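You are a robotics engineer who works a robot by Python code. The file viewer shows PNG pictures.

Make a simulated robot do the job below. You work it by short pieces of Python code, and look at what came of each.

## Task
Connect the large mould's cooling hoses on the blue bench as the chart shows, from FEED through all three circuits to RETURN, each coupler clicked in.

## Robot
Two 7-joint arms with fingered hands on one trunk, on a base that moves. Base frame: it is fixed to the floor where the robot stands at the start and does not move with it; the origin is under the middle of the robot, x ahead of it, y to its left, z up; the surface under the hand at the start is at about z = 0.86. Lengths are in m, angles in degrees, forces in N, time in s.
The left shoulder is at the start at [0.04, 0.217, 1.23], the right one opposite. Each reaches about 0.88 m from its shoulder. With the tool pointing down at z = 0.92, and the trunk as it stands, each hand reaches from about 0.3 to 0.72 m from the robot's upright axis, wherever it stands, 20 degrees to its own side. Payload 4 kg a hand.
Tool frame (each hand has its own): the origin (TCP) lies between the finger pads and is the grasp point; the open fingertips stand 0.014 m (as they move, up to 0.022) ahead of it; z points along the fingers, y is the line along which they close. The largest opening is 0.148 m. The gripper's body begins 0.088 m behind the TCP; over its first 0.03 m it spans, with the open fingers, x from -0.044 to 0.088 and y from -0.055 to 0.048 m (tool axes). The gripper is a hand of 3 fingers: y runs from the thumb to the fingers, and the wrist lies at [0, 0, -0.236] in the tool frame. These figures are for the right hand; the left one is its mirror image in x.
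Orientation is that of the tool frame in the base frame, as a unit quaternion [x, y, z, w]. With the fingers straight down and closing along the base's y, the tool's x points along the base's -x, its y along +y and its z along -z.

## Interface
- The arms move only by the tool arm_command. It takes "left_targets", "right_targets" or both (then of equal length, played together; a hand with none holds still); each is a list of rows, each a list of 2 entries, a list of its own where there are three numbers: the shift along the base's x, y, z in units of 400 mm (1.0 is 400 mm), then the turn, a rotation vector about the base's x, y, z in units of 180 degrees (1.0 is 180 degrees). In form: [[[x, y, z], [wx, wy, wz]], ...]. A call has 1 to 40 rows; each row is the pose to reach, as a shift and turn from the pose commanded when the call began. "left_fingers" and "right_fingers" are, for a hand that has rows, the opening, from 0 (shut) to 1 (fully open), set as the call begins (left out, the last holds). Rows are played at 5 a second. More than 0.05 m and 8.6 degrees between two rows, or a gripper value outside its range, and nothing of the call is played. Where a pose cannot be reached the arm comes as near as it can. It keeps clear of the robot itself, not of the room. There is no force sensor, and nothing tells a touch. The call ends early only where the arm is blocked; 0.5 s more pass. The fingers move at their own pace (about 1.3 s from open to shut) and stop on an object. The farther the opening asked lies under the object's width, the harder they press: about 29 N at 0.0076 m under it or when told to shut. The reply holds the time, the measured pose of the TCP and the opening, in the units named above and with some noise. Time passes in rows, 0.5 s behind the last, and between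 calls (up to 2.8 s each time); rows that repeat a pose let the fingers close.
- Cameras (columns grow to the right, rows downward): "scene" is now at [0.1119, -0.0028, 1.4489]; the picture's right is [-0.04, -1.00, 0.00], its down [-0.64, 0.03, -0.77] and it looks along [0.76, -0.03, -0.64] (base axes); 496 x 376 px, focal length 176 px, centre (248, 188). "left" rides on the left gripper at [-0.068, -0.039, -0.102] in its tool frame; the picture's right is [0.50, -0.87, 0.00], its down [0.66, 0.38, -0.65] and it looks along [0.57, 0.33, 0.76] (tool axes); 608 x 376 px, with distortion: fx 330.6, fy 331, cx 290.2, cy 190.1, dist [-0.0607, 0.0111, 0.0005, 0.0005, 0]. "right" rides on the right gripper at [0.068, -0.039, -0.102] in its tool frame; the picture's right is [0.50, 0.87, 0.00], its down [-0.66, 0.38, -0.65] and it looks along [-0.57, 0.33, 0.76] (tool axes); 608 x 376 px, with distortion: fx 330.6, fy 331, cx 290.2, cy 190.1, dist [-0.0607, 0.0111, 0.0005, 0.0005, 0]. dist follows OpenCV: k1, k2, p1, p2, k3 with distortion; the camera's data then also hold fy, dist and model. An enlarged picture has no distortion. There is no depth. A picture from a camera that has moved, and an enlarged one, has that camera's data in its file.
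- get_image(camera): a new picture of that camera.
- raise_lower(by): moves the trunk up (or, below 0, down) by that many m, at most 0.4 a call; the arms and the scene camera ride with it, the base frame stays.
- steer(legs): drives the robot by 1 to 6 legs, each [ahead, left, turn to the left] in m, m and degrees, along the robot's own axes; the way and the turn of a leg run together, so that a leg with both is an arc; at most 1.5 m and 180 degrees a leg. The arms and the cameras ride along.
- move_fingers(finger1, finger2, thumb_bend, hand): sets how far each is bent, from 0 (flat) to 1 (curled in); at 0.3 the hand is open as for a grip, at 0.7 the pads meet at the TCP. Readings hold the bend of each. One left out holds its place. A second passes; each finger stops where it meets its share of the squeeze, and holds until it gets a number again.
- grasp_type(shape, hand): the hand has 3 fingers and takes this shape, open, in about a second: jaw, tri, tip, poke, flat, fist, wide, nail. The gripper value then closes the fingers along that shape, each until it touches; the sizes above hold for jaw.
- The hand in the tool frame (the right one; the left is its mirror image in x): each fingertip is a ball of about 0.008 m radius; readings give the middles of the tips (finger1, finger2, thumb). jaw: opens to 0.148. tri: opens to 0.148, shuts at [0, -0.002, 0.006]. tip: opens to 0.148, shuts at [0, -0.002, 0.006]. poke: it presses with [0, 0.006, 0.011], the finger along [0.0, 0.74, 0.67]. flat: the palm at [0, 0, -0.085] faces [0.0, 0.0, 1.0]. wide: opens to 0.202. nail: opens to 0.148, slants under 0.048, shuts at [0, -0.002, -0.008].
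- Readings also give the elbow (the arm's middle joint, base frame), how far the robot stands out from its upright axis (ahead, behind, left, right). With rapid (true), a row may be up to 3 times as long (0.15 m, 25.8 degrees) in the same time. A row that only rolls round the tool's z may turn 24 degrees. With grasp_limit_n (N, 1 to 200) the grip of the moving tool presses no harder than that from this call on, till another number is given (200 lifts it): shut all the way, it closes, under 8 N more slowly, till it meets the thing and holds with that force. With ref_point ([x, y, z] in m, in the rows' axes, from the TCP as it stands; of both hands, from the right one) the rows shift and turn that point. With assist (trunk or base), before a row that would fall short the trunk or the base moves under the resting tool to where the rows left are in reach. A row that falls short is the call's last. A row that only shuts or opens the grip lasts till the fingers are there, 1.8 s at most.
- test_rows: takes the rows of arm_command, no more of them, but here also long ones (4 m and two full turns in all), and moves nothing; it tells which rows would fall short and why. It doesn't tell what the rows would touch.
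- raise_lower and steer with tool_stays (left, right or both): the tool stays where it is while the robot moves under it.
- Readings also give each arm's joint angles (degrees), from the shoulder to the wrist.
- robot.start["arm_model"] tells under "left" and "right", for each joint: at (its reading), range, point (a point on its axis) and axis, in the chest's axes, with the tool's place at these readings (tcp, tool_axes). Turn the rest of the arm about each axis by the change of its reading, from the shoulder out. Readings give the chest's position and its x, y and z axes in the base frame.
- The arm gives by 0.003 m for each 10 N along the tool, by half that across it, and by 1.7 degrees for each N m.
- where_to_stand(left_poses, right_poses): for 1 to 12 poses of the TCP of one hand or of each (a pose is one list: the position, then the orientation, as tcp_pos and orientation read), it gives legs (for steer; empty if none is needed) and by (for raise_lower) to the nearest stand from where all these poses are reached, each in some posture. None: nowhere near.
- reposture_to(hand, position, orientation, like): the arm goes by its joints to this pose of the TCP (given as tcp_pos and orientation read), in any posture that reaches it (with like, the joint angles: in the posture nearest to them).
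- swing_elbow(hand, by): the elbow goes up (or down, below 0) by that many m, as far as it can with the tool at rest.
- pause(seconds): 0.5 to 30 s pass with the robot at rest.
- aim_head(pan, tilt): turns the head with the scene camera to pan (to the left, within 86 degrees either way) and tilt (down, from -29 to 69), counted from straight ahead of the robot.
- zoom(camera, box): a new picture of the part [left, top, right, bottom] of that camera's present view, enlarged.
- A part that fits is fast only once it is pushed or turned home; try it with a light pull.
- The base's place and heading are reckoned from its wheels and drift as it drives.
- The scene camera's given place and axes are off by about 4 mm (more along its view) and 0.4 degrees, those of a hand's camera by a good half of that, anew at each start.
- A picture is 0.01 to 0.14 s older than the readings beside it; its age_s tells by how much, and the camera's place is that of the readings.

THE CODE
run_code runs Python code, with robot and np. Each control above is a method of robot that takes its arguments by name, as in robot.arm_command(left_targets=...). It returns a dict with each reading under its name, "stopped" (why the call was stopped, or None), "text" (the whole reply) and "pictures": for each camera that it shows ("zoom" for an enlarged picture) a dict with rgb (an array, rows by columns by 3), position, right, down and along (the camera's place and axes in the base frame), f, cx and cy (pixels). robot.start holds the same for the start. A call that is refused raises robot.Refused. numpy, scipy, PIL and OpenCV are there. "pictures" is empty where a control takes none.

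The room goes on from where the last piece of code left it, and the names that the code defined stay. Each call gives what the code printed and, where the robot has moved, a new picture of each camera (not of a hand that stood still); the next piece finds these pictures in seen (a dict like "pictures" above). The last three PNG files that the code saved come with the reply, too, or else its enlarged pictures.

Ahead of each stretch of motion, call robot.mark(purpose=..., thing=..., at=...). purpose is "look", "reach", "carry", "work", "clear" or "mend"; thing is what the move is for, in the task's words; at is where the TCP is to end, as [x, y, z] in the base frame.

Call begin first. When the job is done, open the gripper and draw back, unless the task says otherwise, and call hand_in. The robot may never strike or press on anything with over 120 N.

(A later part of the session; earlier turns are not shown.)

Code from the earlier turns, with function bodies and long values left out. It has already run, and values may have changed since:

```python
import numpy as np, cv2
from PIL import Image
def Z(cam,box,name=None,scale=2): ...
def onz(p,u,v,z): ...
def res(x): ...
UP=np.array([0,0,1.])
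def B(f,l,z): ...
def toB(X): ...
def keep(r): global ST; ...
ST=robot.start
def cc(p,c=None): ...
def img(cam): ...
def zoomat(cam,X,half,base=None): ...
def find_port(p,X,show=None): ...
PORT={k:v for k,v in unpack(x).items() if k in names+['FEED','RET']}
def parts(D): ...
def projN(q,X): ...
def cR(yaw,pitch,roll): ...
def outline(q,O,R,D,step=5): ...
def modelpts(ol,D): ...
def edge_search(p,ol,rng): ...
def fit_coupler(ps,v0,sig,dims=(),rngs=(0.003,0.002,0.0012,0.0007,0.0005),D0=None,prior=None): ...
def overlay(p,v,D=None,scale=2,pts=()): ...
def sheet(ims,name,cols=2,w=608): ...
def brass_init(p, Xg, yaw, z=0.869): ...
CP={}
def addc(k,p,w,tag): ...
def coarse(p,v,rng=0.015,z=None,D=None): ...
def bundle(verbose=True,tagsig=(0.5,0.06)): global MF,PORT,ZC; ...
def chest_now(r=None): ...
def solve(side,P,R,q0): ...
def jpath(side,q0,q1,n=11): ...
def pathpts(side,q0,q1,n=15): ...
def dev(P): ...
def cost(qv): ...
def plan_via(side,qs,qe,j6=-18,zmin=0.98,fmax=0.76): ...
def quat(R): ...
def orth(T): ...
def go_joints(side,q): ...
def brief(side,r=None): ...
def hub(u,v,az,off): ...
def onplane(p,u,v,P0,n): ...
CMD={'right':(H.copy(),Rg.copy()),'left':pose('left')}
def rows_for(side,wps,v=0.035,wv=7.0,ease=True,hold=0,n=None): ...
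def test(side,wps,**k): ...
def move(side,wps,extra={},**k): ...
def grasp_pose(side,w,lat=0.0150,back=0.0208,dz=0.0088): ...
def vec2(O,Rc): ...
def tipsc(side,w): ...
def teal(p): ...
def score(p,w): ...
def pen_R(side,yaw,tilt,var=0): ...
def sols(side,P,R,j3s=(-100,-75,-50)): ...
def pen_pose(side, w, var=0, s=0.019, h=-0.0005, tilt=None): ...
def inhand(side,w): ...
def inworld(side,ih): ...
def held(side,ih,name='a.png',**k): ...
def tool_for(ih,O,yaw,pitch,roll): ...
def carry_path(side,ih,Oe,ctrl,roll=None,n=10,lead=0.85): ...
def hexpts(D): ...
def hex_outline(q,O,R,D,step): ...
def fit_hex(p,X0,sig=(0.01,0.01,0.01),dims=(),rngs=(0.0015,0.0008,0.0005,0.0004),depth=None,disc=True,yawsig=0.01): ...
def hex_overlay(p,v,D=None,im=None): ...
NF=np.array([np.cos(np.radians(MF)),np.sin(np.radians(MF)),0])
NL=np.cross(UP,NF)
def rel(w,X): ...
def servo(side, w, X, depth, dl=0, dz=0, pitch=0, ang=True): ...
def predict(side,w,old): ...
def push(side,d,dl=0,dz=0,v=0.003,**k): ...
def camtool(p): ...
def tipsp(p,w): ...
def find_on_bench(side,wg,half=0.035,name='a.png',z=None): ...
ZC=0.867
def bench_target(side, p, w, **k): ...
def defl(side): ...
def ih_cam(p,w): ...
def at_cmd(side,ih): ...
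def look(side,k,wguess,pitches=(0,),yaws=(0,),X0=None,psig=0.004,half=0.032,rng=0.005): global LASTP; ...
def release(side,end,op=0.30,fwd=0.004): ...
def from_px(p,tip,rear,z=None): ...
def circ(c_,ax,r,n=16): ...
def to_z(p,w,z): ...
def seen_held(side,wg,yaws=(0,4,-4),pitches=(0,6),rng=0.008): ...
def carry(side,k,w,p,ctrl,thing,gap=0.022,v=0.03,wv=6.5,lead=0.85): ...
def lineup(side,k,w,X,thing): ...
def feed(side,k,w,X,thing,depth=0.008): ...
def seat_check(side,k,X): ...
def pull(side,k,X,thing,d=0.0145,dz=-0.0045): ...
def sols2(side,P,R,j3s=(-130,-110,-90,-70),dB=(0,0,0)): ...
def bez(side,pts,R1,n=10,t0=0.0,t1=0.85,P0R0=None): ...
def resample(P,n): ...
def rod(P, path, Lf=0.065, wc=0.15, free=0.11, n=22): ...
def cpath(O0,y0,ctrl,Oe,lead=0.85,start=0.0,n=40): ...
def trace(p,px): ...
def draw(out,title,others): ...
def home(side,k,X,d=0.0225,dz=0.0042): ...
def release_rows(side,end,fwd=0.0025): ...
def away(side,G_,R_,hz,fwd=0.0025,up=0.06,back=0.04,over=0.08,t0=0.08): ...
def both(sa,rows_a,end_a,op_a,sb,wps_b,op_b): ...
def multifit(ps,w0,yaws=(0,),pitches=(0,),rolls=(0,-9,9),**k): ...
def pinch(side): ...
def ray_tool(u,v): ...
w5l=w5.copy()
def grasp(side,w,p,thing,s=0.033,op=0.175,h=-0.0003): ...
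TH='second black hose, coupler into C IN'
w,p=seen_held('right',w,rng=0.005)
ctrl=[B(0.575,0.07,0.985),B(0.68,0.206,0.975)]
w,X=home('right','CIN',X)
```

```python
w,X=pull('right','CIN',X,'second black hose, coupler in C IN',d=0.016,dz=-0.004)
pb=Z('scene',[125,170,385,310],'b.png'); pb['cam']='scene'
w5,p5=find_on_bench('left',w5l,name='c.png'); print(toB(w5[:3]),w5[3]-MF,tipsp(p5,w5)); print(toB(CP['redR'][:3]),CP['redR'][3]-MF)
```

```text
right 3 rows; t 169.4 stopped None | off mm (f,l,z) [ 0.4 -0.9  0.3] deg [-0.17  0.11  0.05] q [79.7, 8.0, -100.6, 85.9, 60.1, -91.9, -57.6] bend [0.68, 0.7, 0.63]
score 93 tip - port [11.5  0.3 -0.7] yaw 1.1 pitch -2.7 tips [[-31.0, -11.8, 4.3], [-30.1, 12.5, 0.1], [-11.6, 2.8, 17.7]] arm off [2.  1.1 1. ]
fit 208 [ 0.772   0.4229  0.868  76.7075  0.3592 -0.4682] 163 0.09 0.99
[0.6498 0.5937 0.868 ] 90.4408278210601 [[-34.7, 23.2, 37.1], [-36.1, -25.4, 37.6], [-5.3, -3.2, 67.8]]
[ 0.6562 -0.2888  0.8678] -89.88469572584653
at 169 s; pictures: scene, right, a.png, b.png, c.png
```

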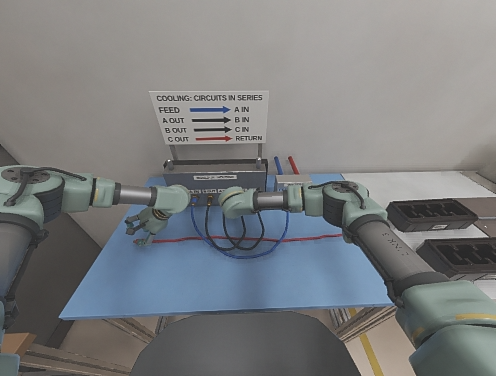

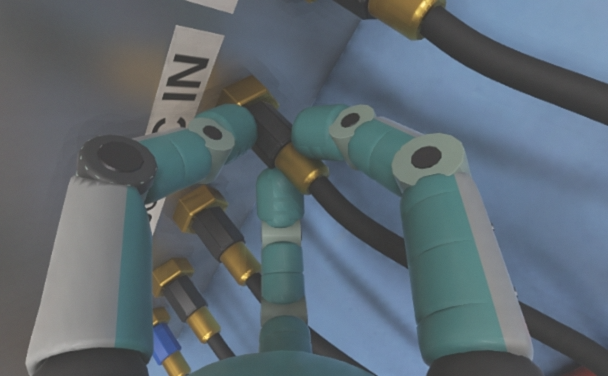

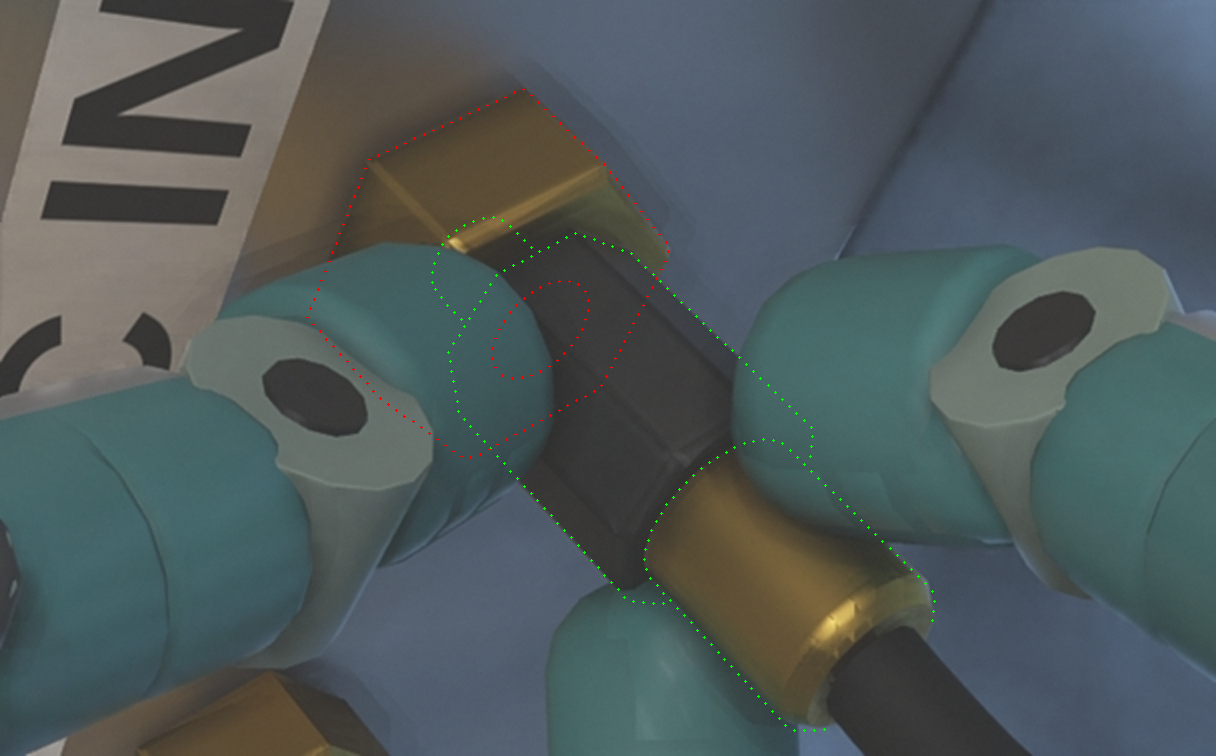

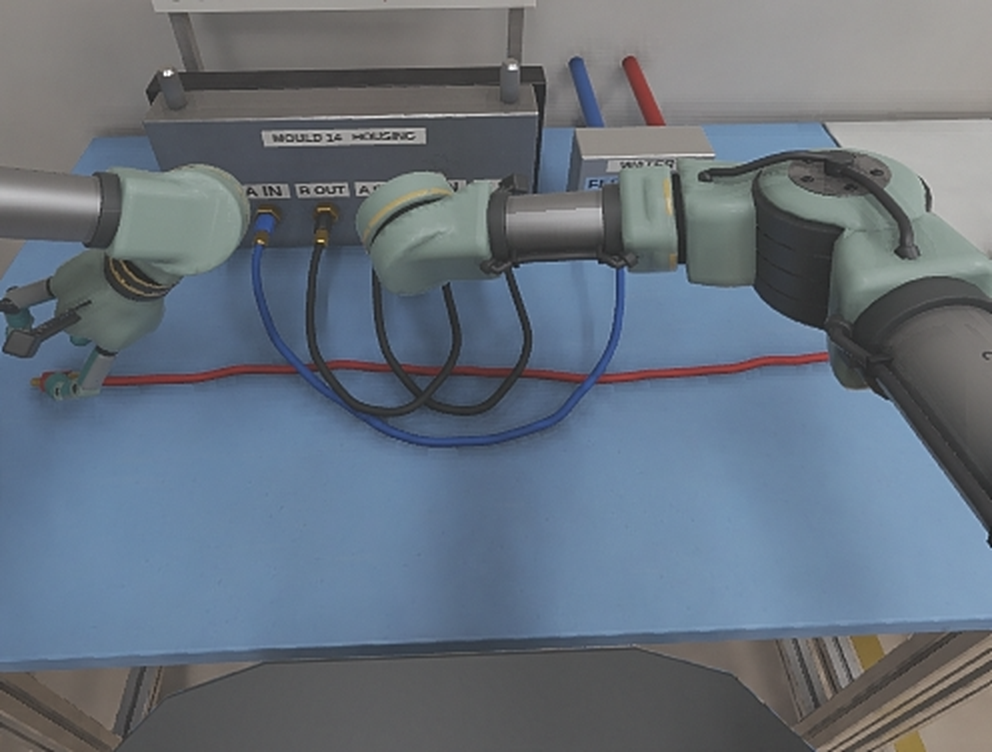

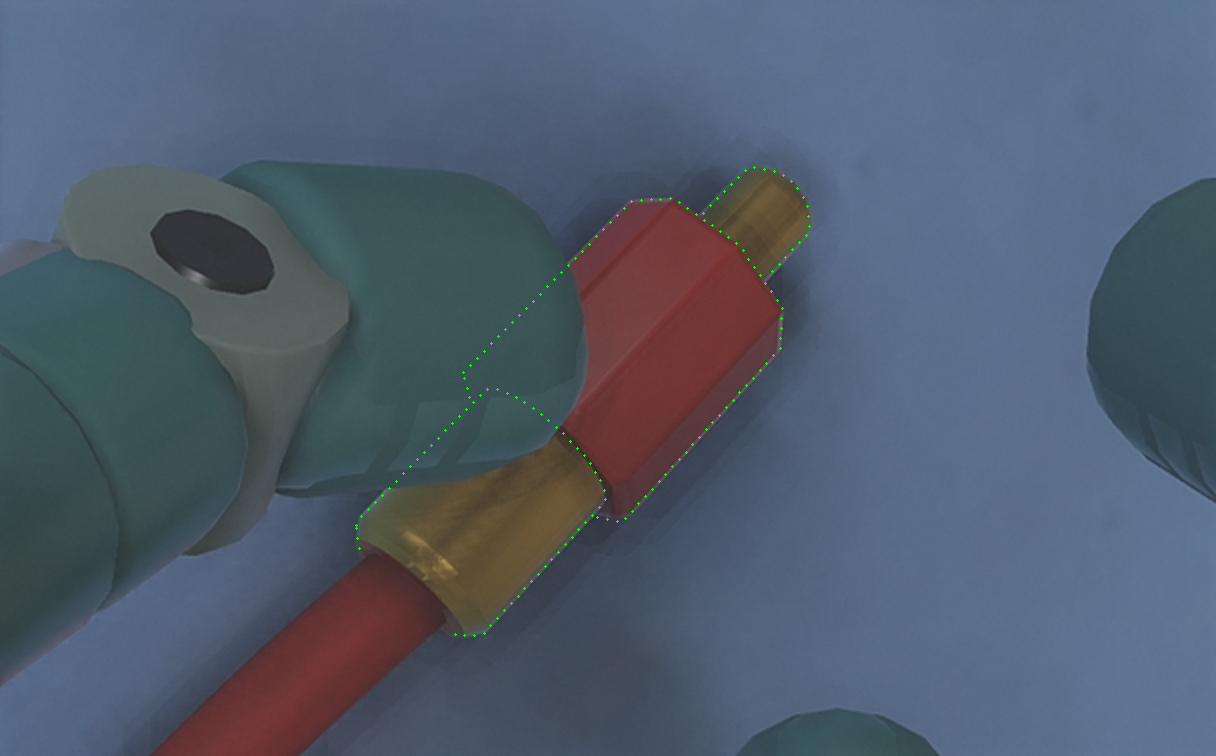

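```python
RED=trace(pb,[(110,381),(190,378),(235,370),(300,368),(345,365),(420,370),(520,374),(600,379),(660,374),(740,368),(770,361),(825,357)])
O0=toB(w5[:3])[:2]; y0=w5[3]-MF; rR=toB(CP['redR'][:3])[:2]
REDf=np.vstack([O0-0.042*np.array([np.cos(np.radians(y0)),np.sin(np.radians(y0))]),RED,rR+[0,0.042],rR-[0,0.012]]); print(REDf.round(3), np.linalg.norm(np.diff(REDf,axis=0),axis=1).sum())
BLU=trace(pb,[(260,290),(290,355),(340,402),(400,435),(450,442),(510,436),(565,412),(605,360),(622,290)])
Oe=toB(PORT['COUT']-NF*0.034)[:2]; ims=[]
for ctrl,lead,start in [([(0.65,0.56),(0.71,0.469)],0.85,0),([(0.62,0.56),(0.69,0.469)],0.85,0),([(0.67,0.58),(0.72,0.475)],0.85,0),([(0.60,0.56),(0.66,0.475)],0.8,0)]:
    out=rod(REDf,cpath(O0,y0,[np.array(c) for c in ctrl],Oe,lead,start),Lf=0.14,n=30)
    e=out[-1]; d=e[-1]-e[-3]; print(ctrl,lead,start,'tip',e[-1].round(3),'yaw',np.degrees(np.arctan2(d[1],d[0])).round(0),'min f',min(o[:,0].min() for o in out).round(3))
    ims.append(draw(out,str(ctrl)+str((lead,start)),[(BLU,(0,0,255))]))
Image.fromarray(np.vstack([np.hstack(ims[i:i+2]) for i in (0,2)])).save('c.png')
wp=np.r_[B(0.656,-0.28,ZC),MF-88,0,0]
Gp,Rp_=pen_pose('right',wp,s=0.033,h=-0.0003)
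wl=away('right',Gp,Rp_,0.07,over=0.07)
rows=release_rows('right',wl+[(Gp,Rp_)]); print(len(rows)); print(robot.test_rows(right_targets=rows)['text'][:600])
print([toB(x[0]).round(3) for x in wl])
```

```text
[[ 0.65   0.552]
 [ 0.653  0.533]
 [ 0.654  0.455]
 [ 0.662  0.413]
 [ 0.662  0.348]
 [ 0.664  0.304]
 [ 0.655  0.228]
 [ 0.647  0.128]
 [ 0.638  0.049]
 [ 0.642 -0.012]
 [ 0.646 -0.094]
 [ 0.653 -0.127]
 [ 0.656 -0.185]
 [ 0.656 -0.247]
 [ 0.656 -0.301]] 0.855802398800032
[(0.65, 0.56), (0.71, 0.469)] 0.85 0 tip [ 0.659 -0.321] yaw -89.0 min f 0.61
[(0.62, 0.56), (0.69, 0.469)] 0.85 0 tip [ 0.659 -0.318] yaw -88.0 min f 0.597
[(0.67, 0.58), (0.72, 0.475)] 0.85 0 tip [ 0.658 -0.318] yaw -90.0 min f 0.611
[(0.6, 0.56), (0.66, 0.475)] 0.8 0 tip [ 0.658 -0.313] yaw -89.0 min f 0.579
21
every row is in reach
right fingertips at the last pose, as now bent (base frame): [[0.563, -0.398, 0.875], [0.588, -0.401, 0.877], [0.573, -0.42, 0.891]]
[array([0.772, 0.2  , 0.962]), array([0.761, 0.182, 0.972]), array([0.75 , 0.153, 0.981]), array([0.738, 0.116, 0.988]), array([0.727, 0.073, 0.993]), array([0.715, 0.027, 0.997]), array([ 0.703, -0.022,  0.998]), array([ 0.692, -0.071,  0.998]), array([ 0.682, -0.118,  0.995]), array([ 0.673, -0.16 ,  0.991]), array([ 0.666, -0.197,  0.984]), array([ 0.66 , -0.226,  0.975]), array([ 0.656, -0.244,  0.963]), array([ 0.655, -0.251,  0.95 ])]
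at 169 s; pictures: scene, c.png
```

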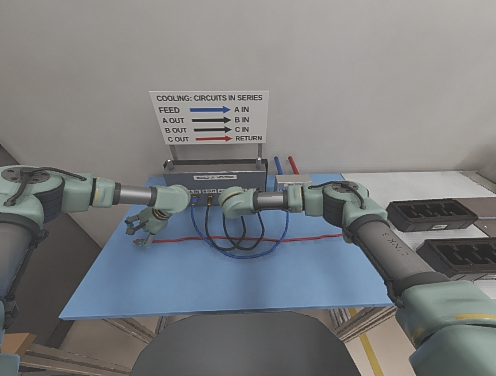

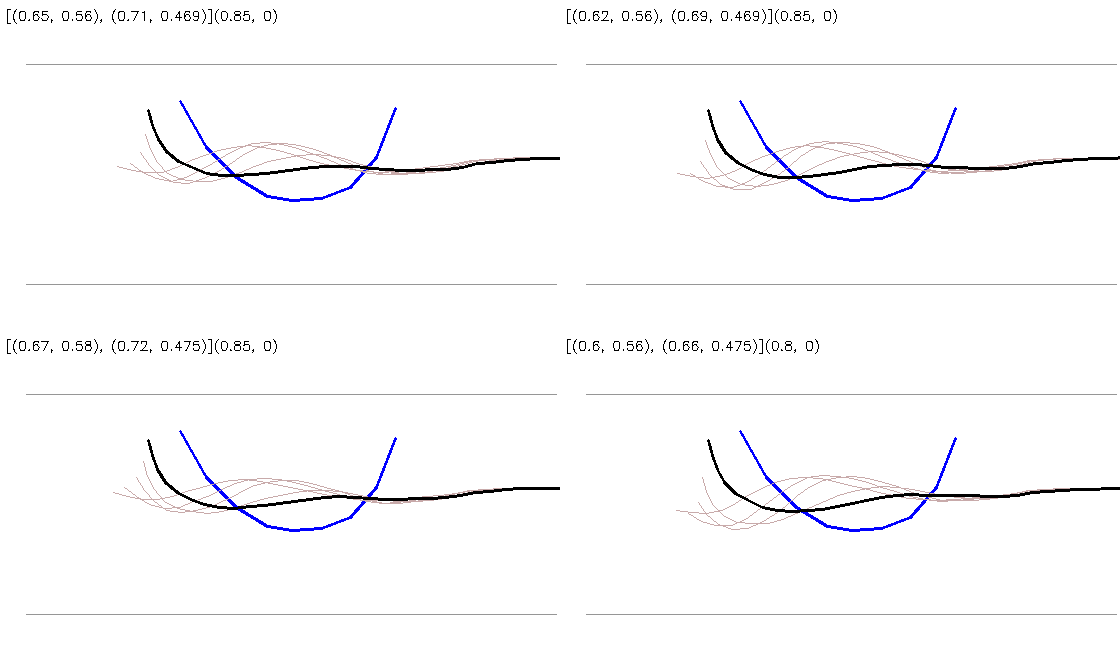

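```python
def pinch(side):
    r=keep(robot.move_fingers(finger1=0.69,finger2=0.69,hand=side)); d,g_=defl(side); print('close',ST['time_s'],d,g_,ST[side+'_bend'])
    if abs(ST[side+'_bend'][0]-ST[side+'_bend'][1])>0.035: print('uneven'); return
    r=keep(robot.move_fingers(finger1=0.9,finger2=0.9,hand=side)); d,g_=defl(side); print('pinch',ST['time_s'],d,g_,ST[side+'_bend'])
wp=np.r_[B(0.656,-0.295,ZC),MF-89,0,0]
Gp,Rp_=pen_pose('right',wp,s=0.033,h=-0.0003)
wl=away('right',Gp,Rp_,0.06,over=0.085)
robot.mark(purpose='clear',thing='second black hose, coupler in C IN',at=wl[-1][0].tolist())
r=release('right',wl,op=0.28,fwd=0.0025)
if r is not None:
    pb=Z('scene',[150,170,320,280],'b.png'); pb['cam']='scene'
    w5,p5=find_on_bench('left',w5,name=None)
    w,p=grasp('left',w5,p5,'red hose, coupler for C OUT',h=0.0002)
```

```text
t 174.9 stopped None tcp [0.5731, -0.4139, 0.9394] B [ 0.6548 -0.2664  0.9394] q [92.1, 45.3, -116.9, 93.1, 103.0, -123.8, 4.2] w 0.0405 bend [0.59, 0.59, 0.59] tips [[0.0258, 0.0132, 0.0063], [-0.0247, 0.0138, 0.0055], [-0.0008, -0.0286, 0.0052]] chest [0.1884, 0.1561, 1.2294]
fit 211 [ 0.773   0.4236  0.867  76.5965  0.2354 -0.4181] 166 0.32 0.99
left 6 rows; t 177.0 stopped None | off mm (f,l,z) [ 0.5 -1.6  0.8] deg [ 0.01  0.03 -0.19] q [88.1, 31.4, -122.8, 90.1, 108.0, -120.6, 16.7] bend [0.63, 0.63, 0.63]
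fit 217 [ 0.772   0.4234  0.8679 76.0458 -0.144  -0.9656] 181 0.45 0.96
[[-32.5, 17.0, 1.3], [-31.4, -19.3, 0.7], [-10.5, -0.6, 22.6]] [ 0.4 -2.5  0.5]
close 178.1 [0.001  0.0031] 0.026099999999999998 [0.66, 0.66, 0.63]
pinch 179.0 [0.004  0.0045] 0.026 [0.67, 0.67, 0.63]
134.4 [ 0.773   0.4285  0.8707 76.8405  0.7637 -3.0167] 109 0.37 0.93 sd [0.0004 0.0003 0.0005 0.3517 0.5337 2.9016]
tips [[-29.6, 11.7, 3.5], [-29.5, -14.2, 1.5], [-13.8, -0.9, 19.3]]
[[-0.0124, 0.0025, 0.007], [0.0136, 0.0027, 0.0075], [-0.0008, -0.0204, 0.0066]]
at 179 s; pictures: scene, right, left, b.png, a.png
```

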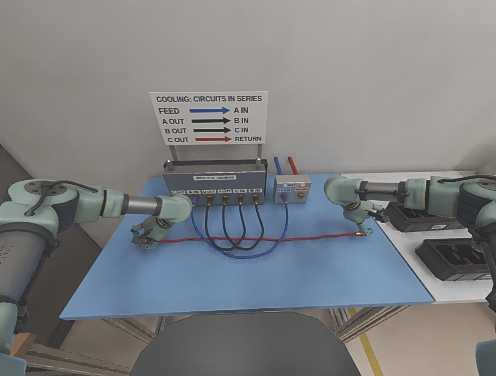

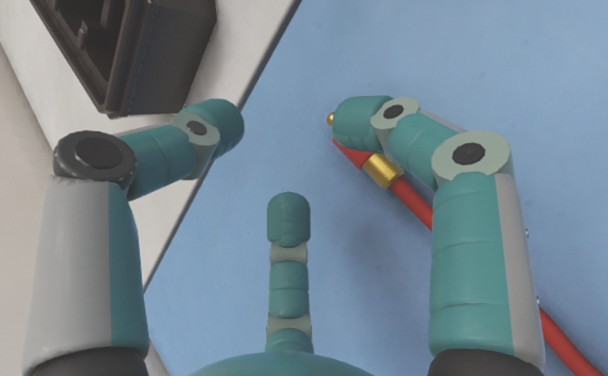

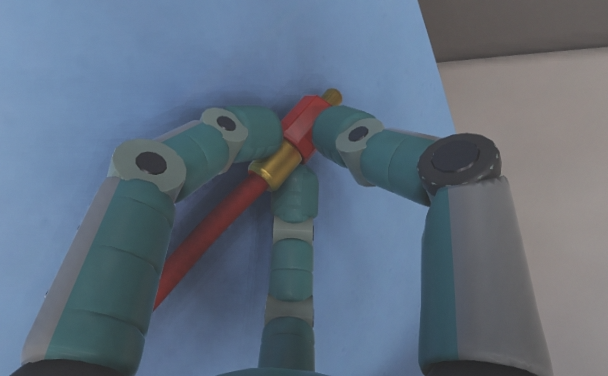

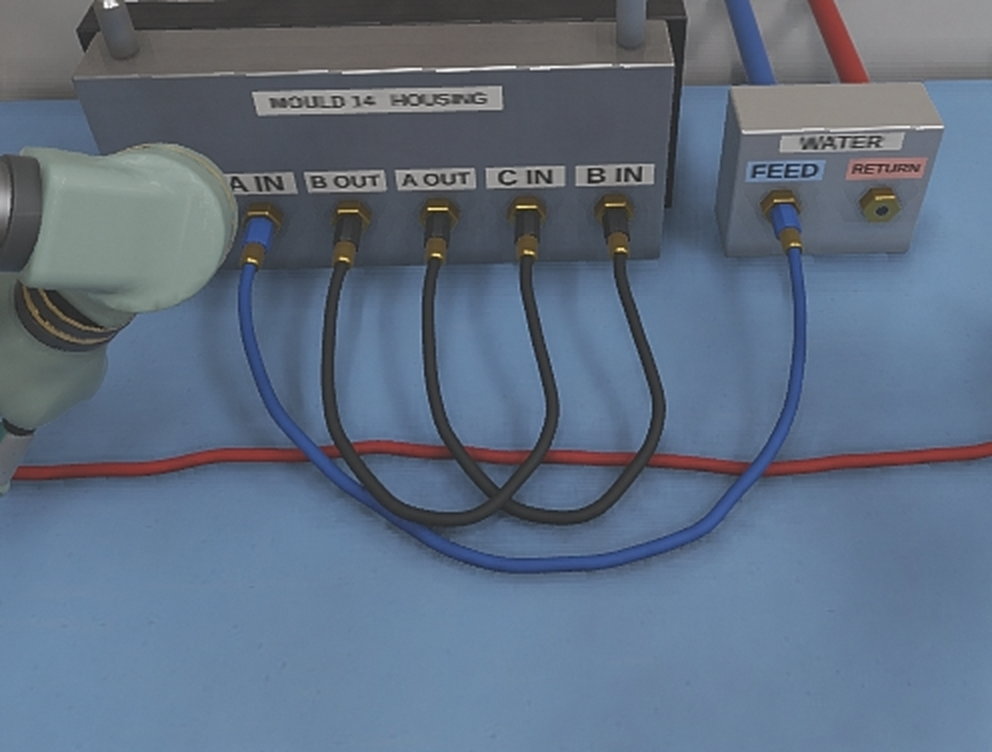

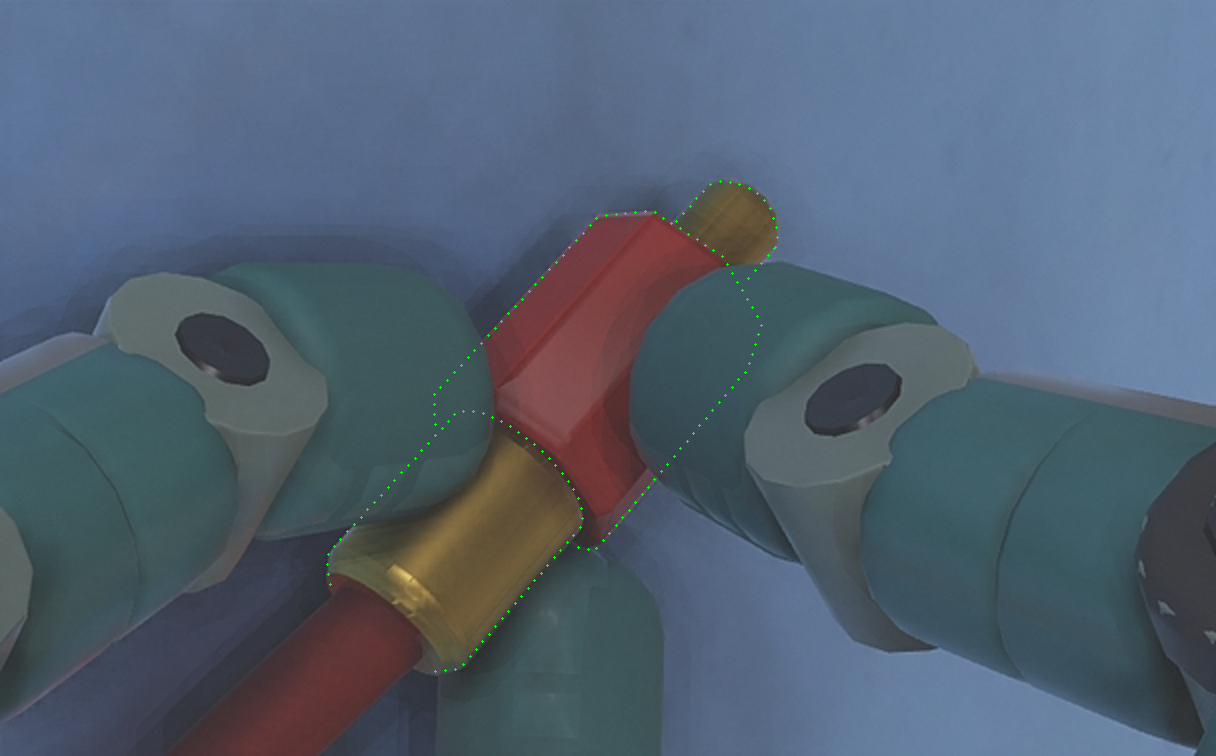

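```python
TH='red hose, coupler into C OUT'
w,X=carry('left','COUT',w,p,[B(0.645,0.575,0.945),B(0.705,0.472,0.935)],TH,v=0.025,wv=6.0)
```

```text
18 rows: every row is in reach
left fingertips at the last pose, as now bent (base frame): [[0.853, 0.287, 0.921], [0.846, 0.262, 0.92], [0.865, 0.271, 0.938]]
left 18 rows; t 183.3 stopped None | off mm (f,l,z) [ 0.1 -0.2  0.2] deg [-0.09  0.1  -0.08] q [91.2, 49.9, -116.8, 109.2, 46.7, -61.0, -74.7] bend [0.68, 0.67, 0.63]
t 183.3 stopped None tcp [0.8461, 0.2758, 0.9275] B [0.7567 0.4683 0.9275] q [91.2, 49.9, -116.8, 109.2, 46.7, -61.0, -74.7] w 0.0109 bend [0.68, 0.67, 0.63] tips [[-0.0124, 0.0021, 0.0064], [0.0143, 0.0017, 0.0069], [-0.0008, -0.0204, 0.0066]] chest [0.1888, 0.1572, 1.2241]
145.6 [  0.8797   0.2676   0.9206 -13.6486   4.1921  -3.9189] 116 0.13 0.98 sd [0.0002 0.0003 0.0003 0.3221 0.4346 2.6811]
port seen - known (f,l,z) mm [-2.5  1.5  2. ] 186 0.09 1.0 | cam tool - cmd [ 1.3 -0.3  0.9]
tip - port (in,left,up) mm [-17.8  -2.2   1.7] yaw 0.1 pitch 4.2 roll -3.9 tips [[-30.0, 12.0, 4.5], [-29.6, -14.7, 2.7], [-12.9, -0.7, 18.3]]
at 183 s; pictures: scene, left, a.png
```

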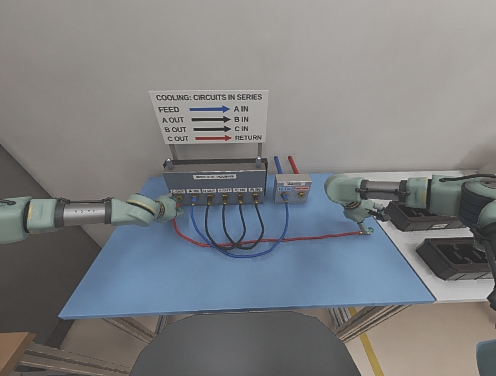

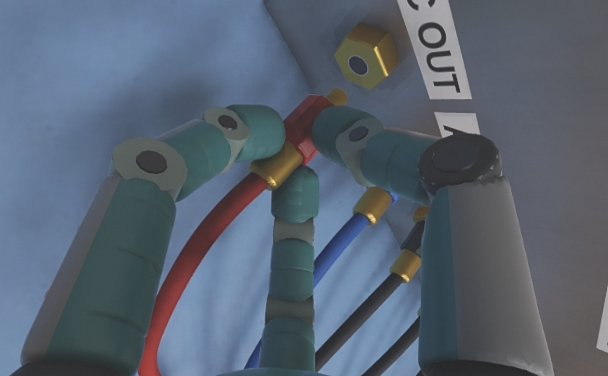

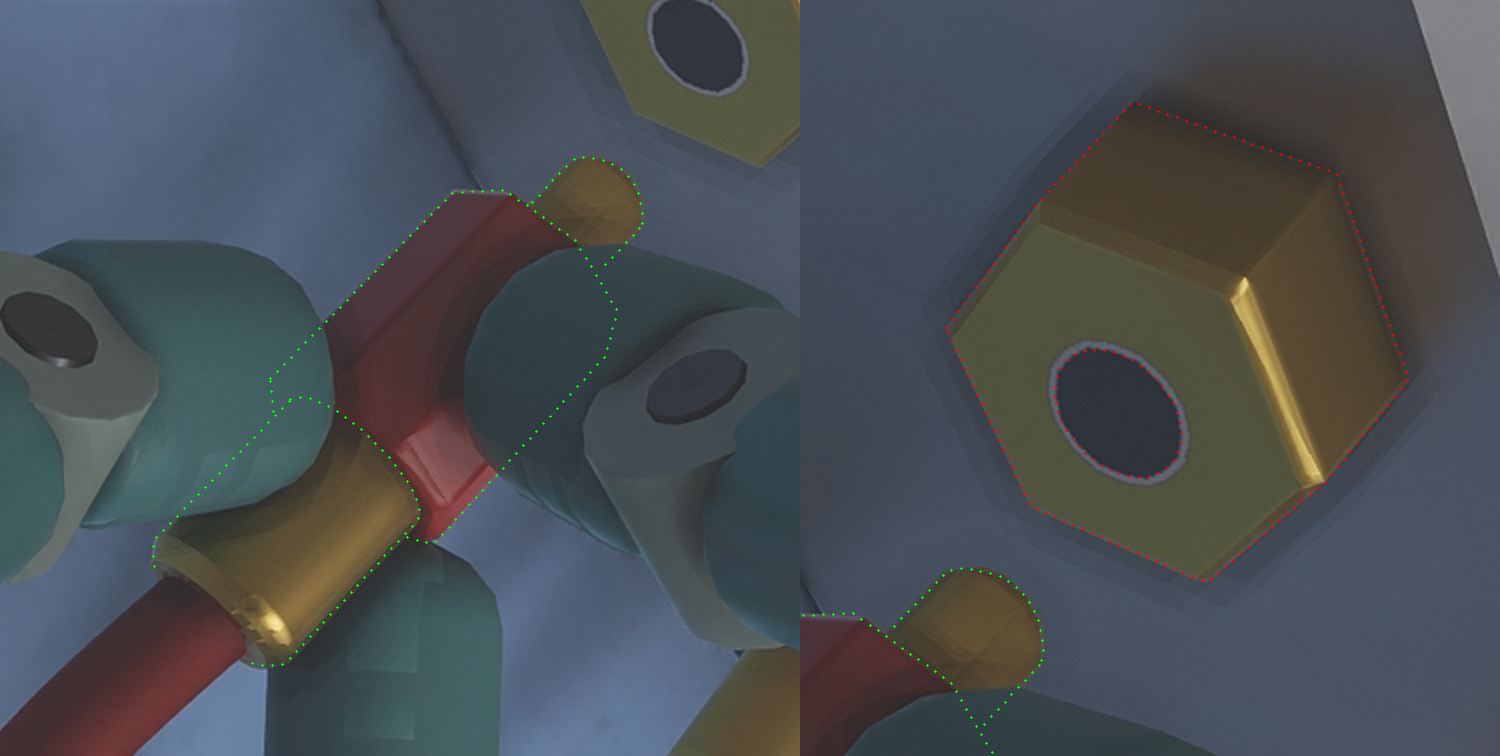

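```python
t1=servo('left',w,X,-0.003); t2=servo('left',w,X,0.0325,dz=0.0042)
print(robot.start['arm_model']['left'] if False else [j.get('range') for j in robot.start['arm_model']['left']['joints']] if 'joints' in robot.start['arm_model']['left'] else robot.start['arm_model']['left'].keys())
t=test('left',[t1,t2],v=0.008)
if 'every row' in t['text']:
    w,X=lineup('left','COUT',w,X,TH)
```

```text
dict_keys(['at', 'range', 'point', 'axis', 'slides', 'tcp', 'tool_axes'])
8 rows: every row is in reach
left fingertips at the last pose, as now bent (base frame): [[0.902, 0.277, 0.927], [0.896, 0.252, 0.927], [0.915, 0.261, 0.942]]
left 2 rows; t 184.3 stopped None | off mm (f,l,z) [0.3 0.5 0.5] deg [-0.05 -0.03 -0.03] q [94.3, 47.4, -118.7, 103.4, 55.6, -56.8, -82.4] bend [0.68, 0.67, 0.63]
159.7 [  0.8946   0.2662   0.9194 -12.9333   1.2264  -4.36  ] 126 0.26 0.97 sd [0.0002 0.0003 0.0004 0.3256 0.4312 2.8192]
port seen - known (f,l,z) mm [-2.9  0.5  1.1] 115 0.34 0.97 | cam tool - cmd [ 1.2 -0.5  0.1]
tip - port (in,left,up) mm [-2.5  1.3  0.7] yaw 0.8 pitch 1.2 roll -4.4 tips [[-29.9, 12.1, 5.0], [-29.9, -14.5, 2.9], [-12.7, -0.9, 18.3]]
at 184 s; pictures: scene, left, a.png
```

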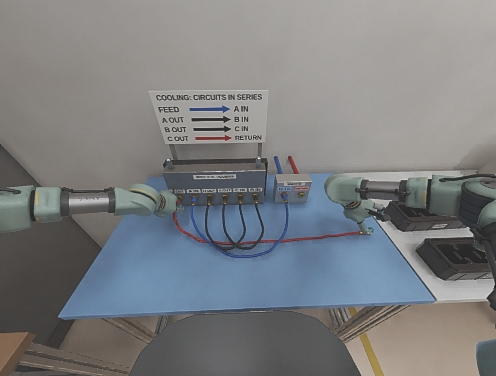

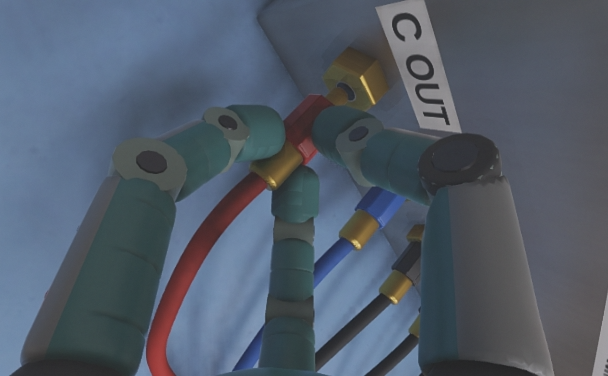

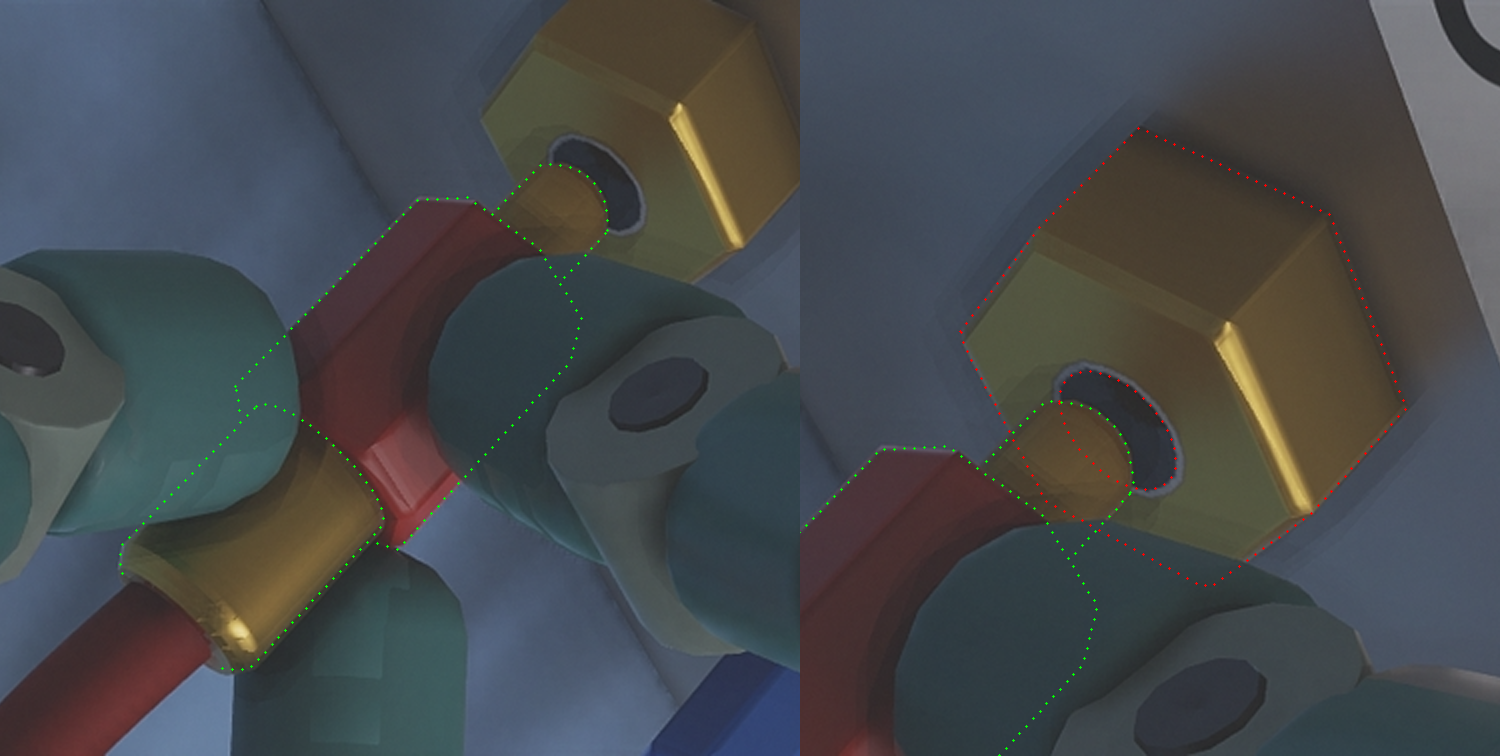

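```python
print(robot.start['arm_model']['left']['range'])
w,X=feed('left','COUT',w,X,TH,depth=0.006)
```

```text
[[-66.0, 170.0], [-23.0, 147.0], [-147.0, 147.0], [2.0, 144.0], [-164.0, 164.0], [-164.0, 164.0], [-172.0, 172.0]]
left 3 rows; t 185.3 stopped None | off mm (f,l,z) [-1.7 -0.3  1. ] deg [-0.03 -0.    0.13] q [95.1, 46.2, -119.2, 101.0, 58.6, -55.1, -85.6] bend [0.68, 0.67, 0.63]
134.3 [  0.9      0.2649   0.9184 -14.5341  -3.0986   0.0124] 119 0.48 0.93 sd [0.0002 0.0003 0.0004 0.3812 0.5263 2.2015]
port seen - known (f,l,z) mm [-2.5  1.7  0.5] 84 0.43 0.92 | cam tool - cmd [-0.6  0.4  0. ]
tip - port (in,left,up) mm [ 2.6 -0.3 -0.5] yaw -0.8 pitch -3.1 roll 0.0 tips [[-29.2, 11.9, 3.0], [-29.2, -14.3, 1.6], [-12.6, 0.3, 18.2]]
at 185 s; pictures: scene, left, a.png
```

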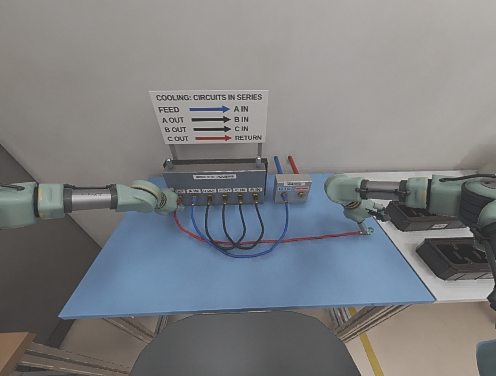

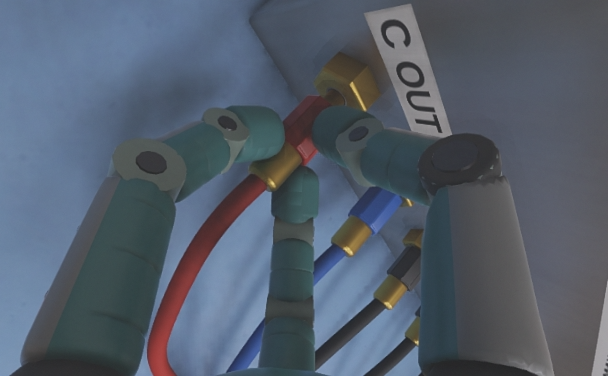

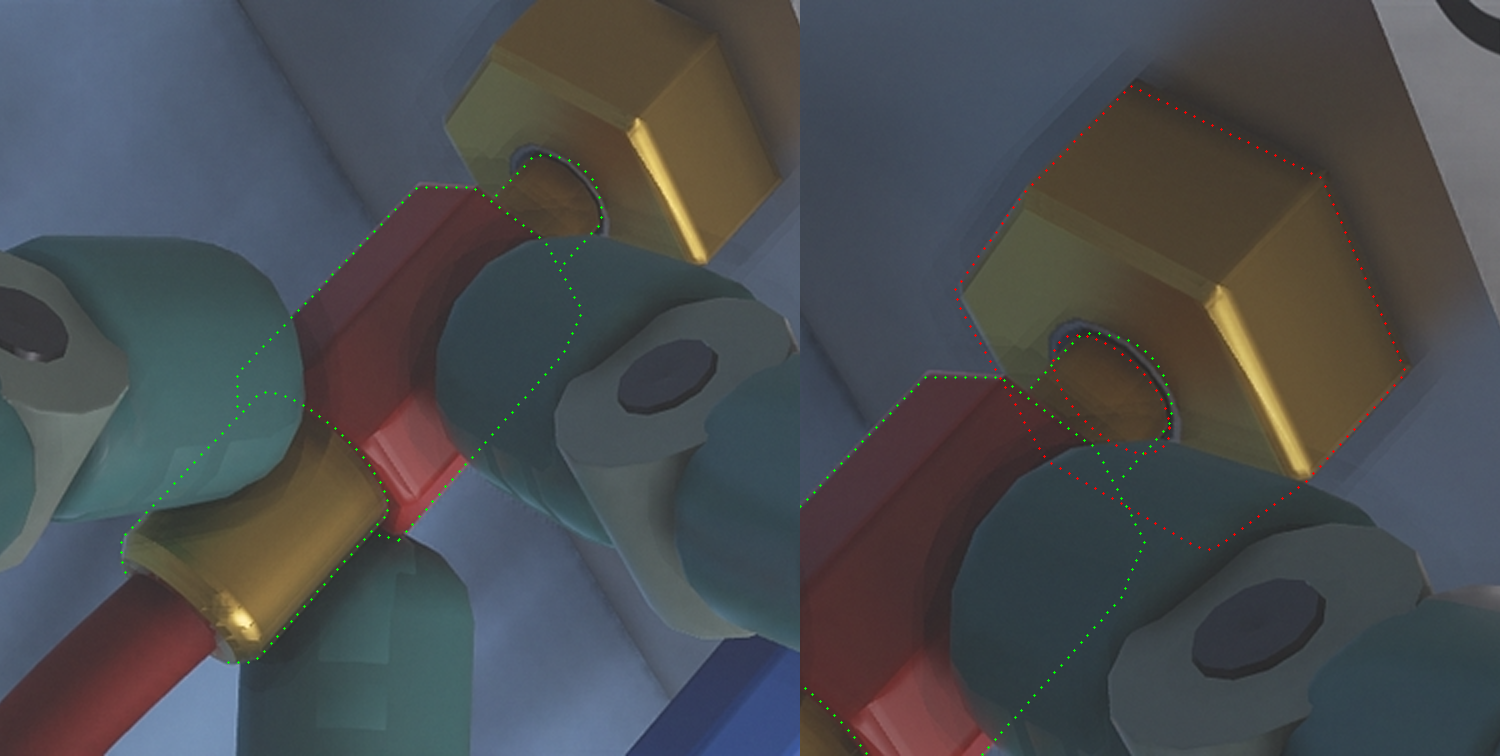

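```python
robot.mark(purpose='work',thing=TH,at=(CMD['left'][0]+NF*0.0225+UP*0.0036).tolist())
w,X=home('left','COUT',X,dz=0.0036)
```

```text
left 7 rows; t 187.1 stopped None | off mm (f,l,z) [-6.5 -0.7  0.2] deg [0.04 0.5  0.12] q [95.5, 43.9, -119.5, 95.6, 62.5, -52.2, -90.6] bend [0.66, 0.65, 0.63]
[[-0.0119, 0.0088, 0.0067], [0.014, 0.0088, 0.0081], [-0.0008, -0.0204, 0.0066]]
score 128 tip - port [11.9  3.3  5.6] yaw 1.8 pitch 3.4 tips [[-26.6, 9.8, -2.9], [-27.0, -14.5, 6.1], [-3.5, 5.2, 17.6]] arm off [-6.4 -0.5 -0.1]
at 187 s; pictures: scene, left, a.png
```

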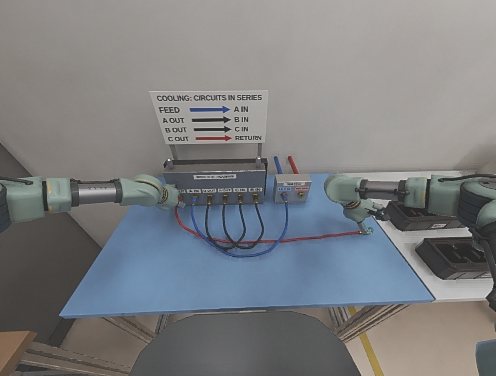

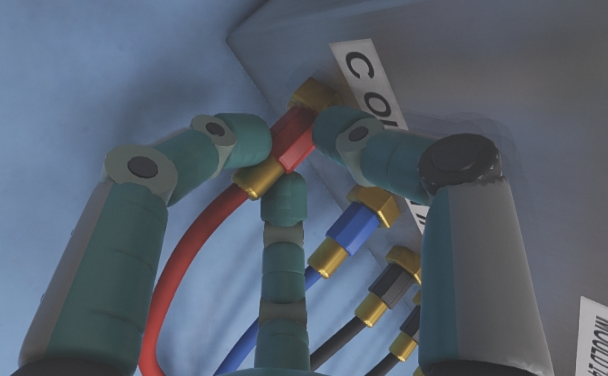

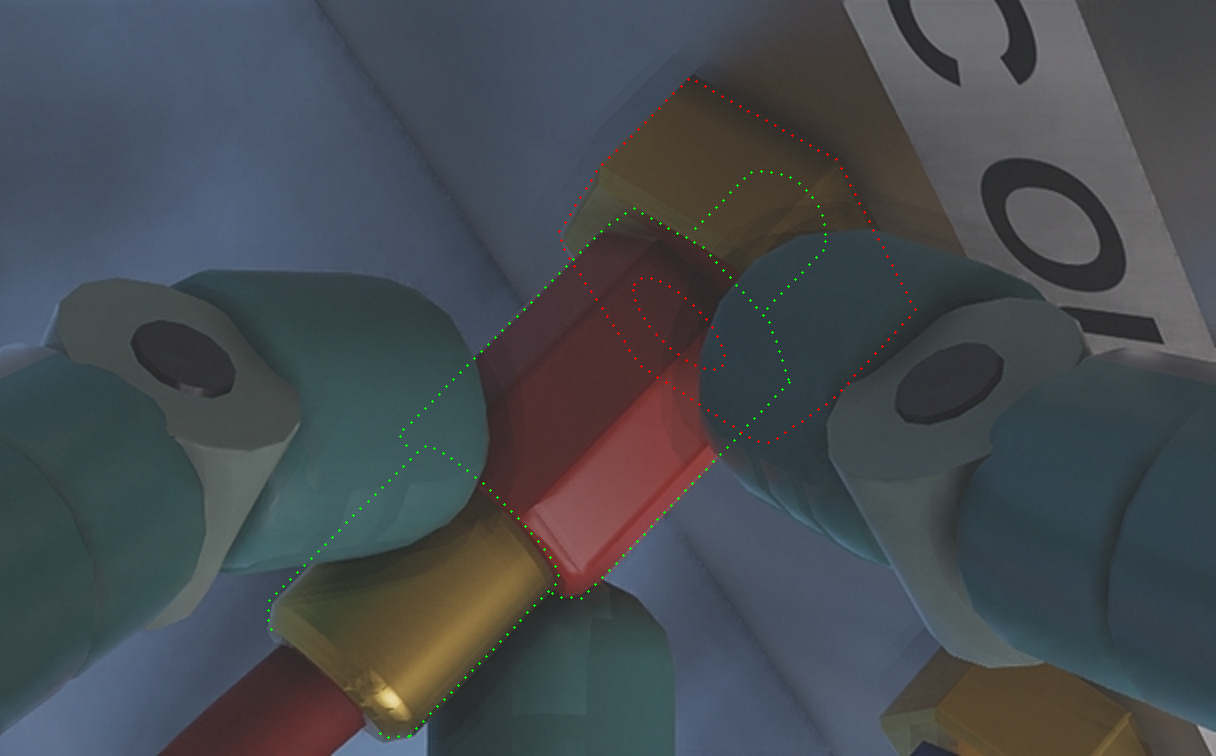

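```python
w,X=pull('left','COUT',PORT['COUT']+NF*-0.0025+NL*0.0013+UP*0.001,'red hose, coupler in C OUT',d=0.0145,dz=-0.0036)
print(ST['left_fingertips'])
pb=Z('scene',[250,180,400,280],'b.png'); pb['cam']='scene'
```

```text
left 3 rows; t 188.4 stopped None | off mm (f,l,z) [ 1.5  0.7 -0.6] deg [-0.08 -0.18  0.2 ] q [94.8, 45.3, -119.0, 98.5, 59.4, -53.8, -87.4] bend [0.68, 0.67, 0.63]
score 120 tip - port [11.6  1.   1.6] yaw 0.3 pitch 0.1 tips [[-27.8, 9.9, 8.2], [-27.7, -15.3, -0.8], [-10.1, -5.2, 18.1]] arm off [ 1.5 -0.2  0.2]
[[-0.0121, 0.0022, 0.0057], [0.0146, 0.0026, 0.0073], [-0.0008, -0.0204, 0.0066]]
at 188 s; pictures: scene, left, a.png, b.png
```

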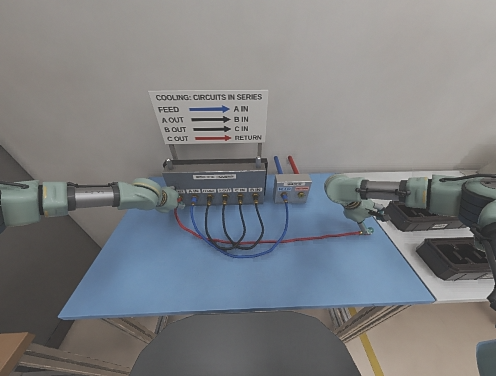

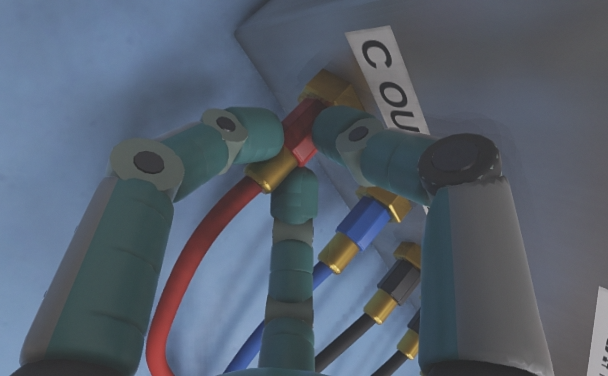

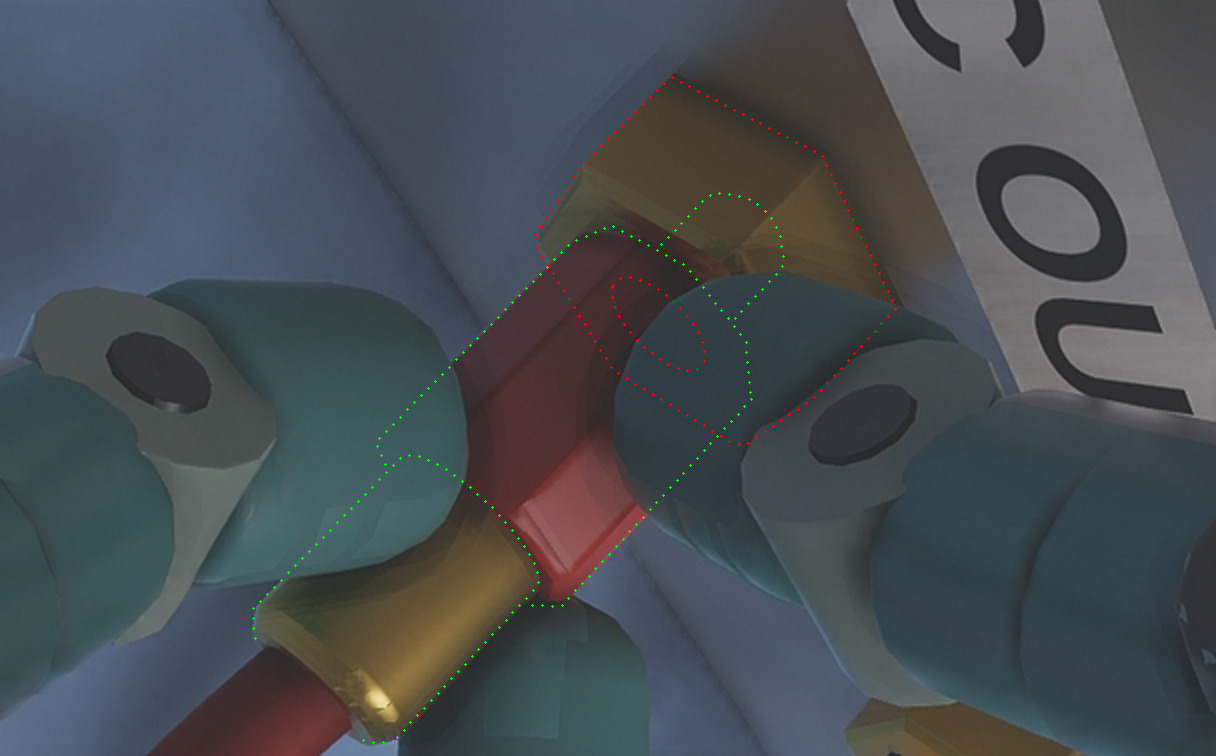

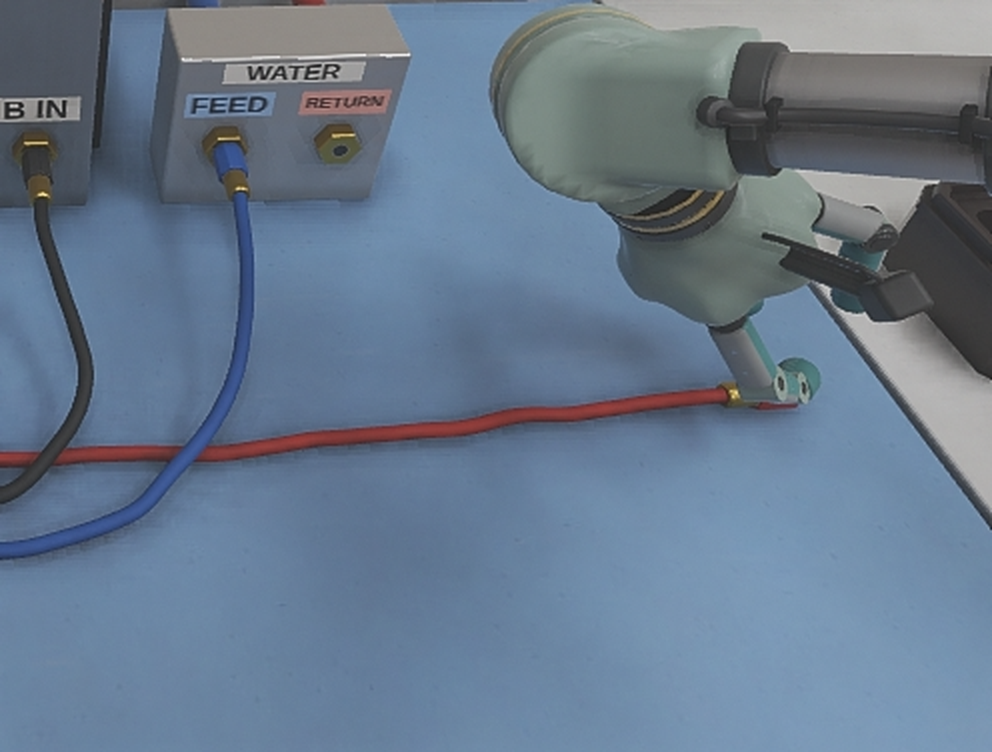

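```python
wg=from_px(pb,(822,391),(725,395)); print(toB(wg[:3]),wg[3]-MF)
fer=onz(cc(pb),725/2,395/2,ZC); wg=np.r_[fer+cR(MF-88,0,0)[:,0]*0.042,MF-88,0,0]; print(toB(wg[:3]))
w6,p6=find_on_bench('right',wg); print(toB(w6[:3]),w6[3]-MF,tipsp(p6,w6))
Image.fromarray(img('right')['rgb']).save('r.png')
Pc,Rc=CMD['left']; E=B(0.60,0.50,1.06)
st=(Pc+NF*0.0025-NF*0.012+UP*0.025,Rc)
wl=bez('left',[st[0]-NF*0.04+UP*0.06,E],Rc,n=8,P0R0=st)
rows=release_rows('left',wl); print(len(rows),robot.test_rows(left_targets=rows)['text'][:300])
```

```text
[ 0.6584 -0.3032  0.867 ] -89.34639920152188
[ 0.6594 -0.3007  0.867 ]
fit 171 [   0.5704   -0.4474    0.867  -101.3315    0.3825    0.3701] 130 0.09 0.99
[ 0.6601 -0.2996  0.867 ] -87.59818908077884 [[-39.7, -27.2, 59.2], [-39.3, 23.3, 59.1], [-10.4, -1.2, 89.6]]
11 every row is in reach
left fingertips at the last pose, as now bent (base frame): [[0.707, 0.354, 1.054], [0.7, 0.329, 1.053], [0.721, 0.338, 1.069]]
at 188 s; pictures: scene, a.png, r.png
```

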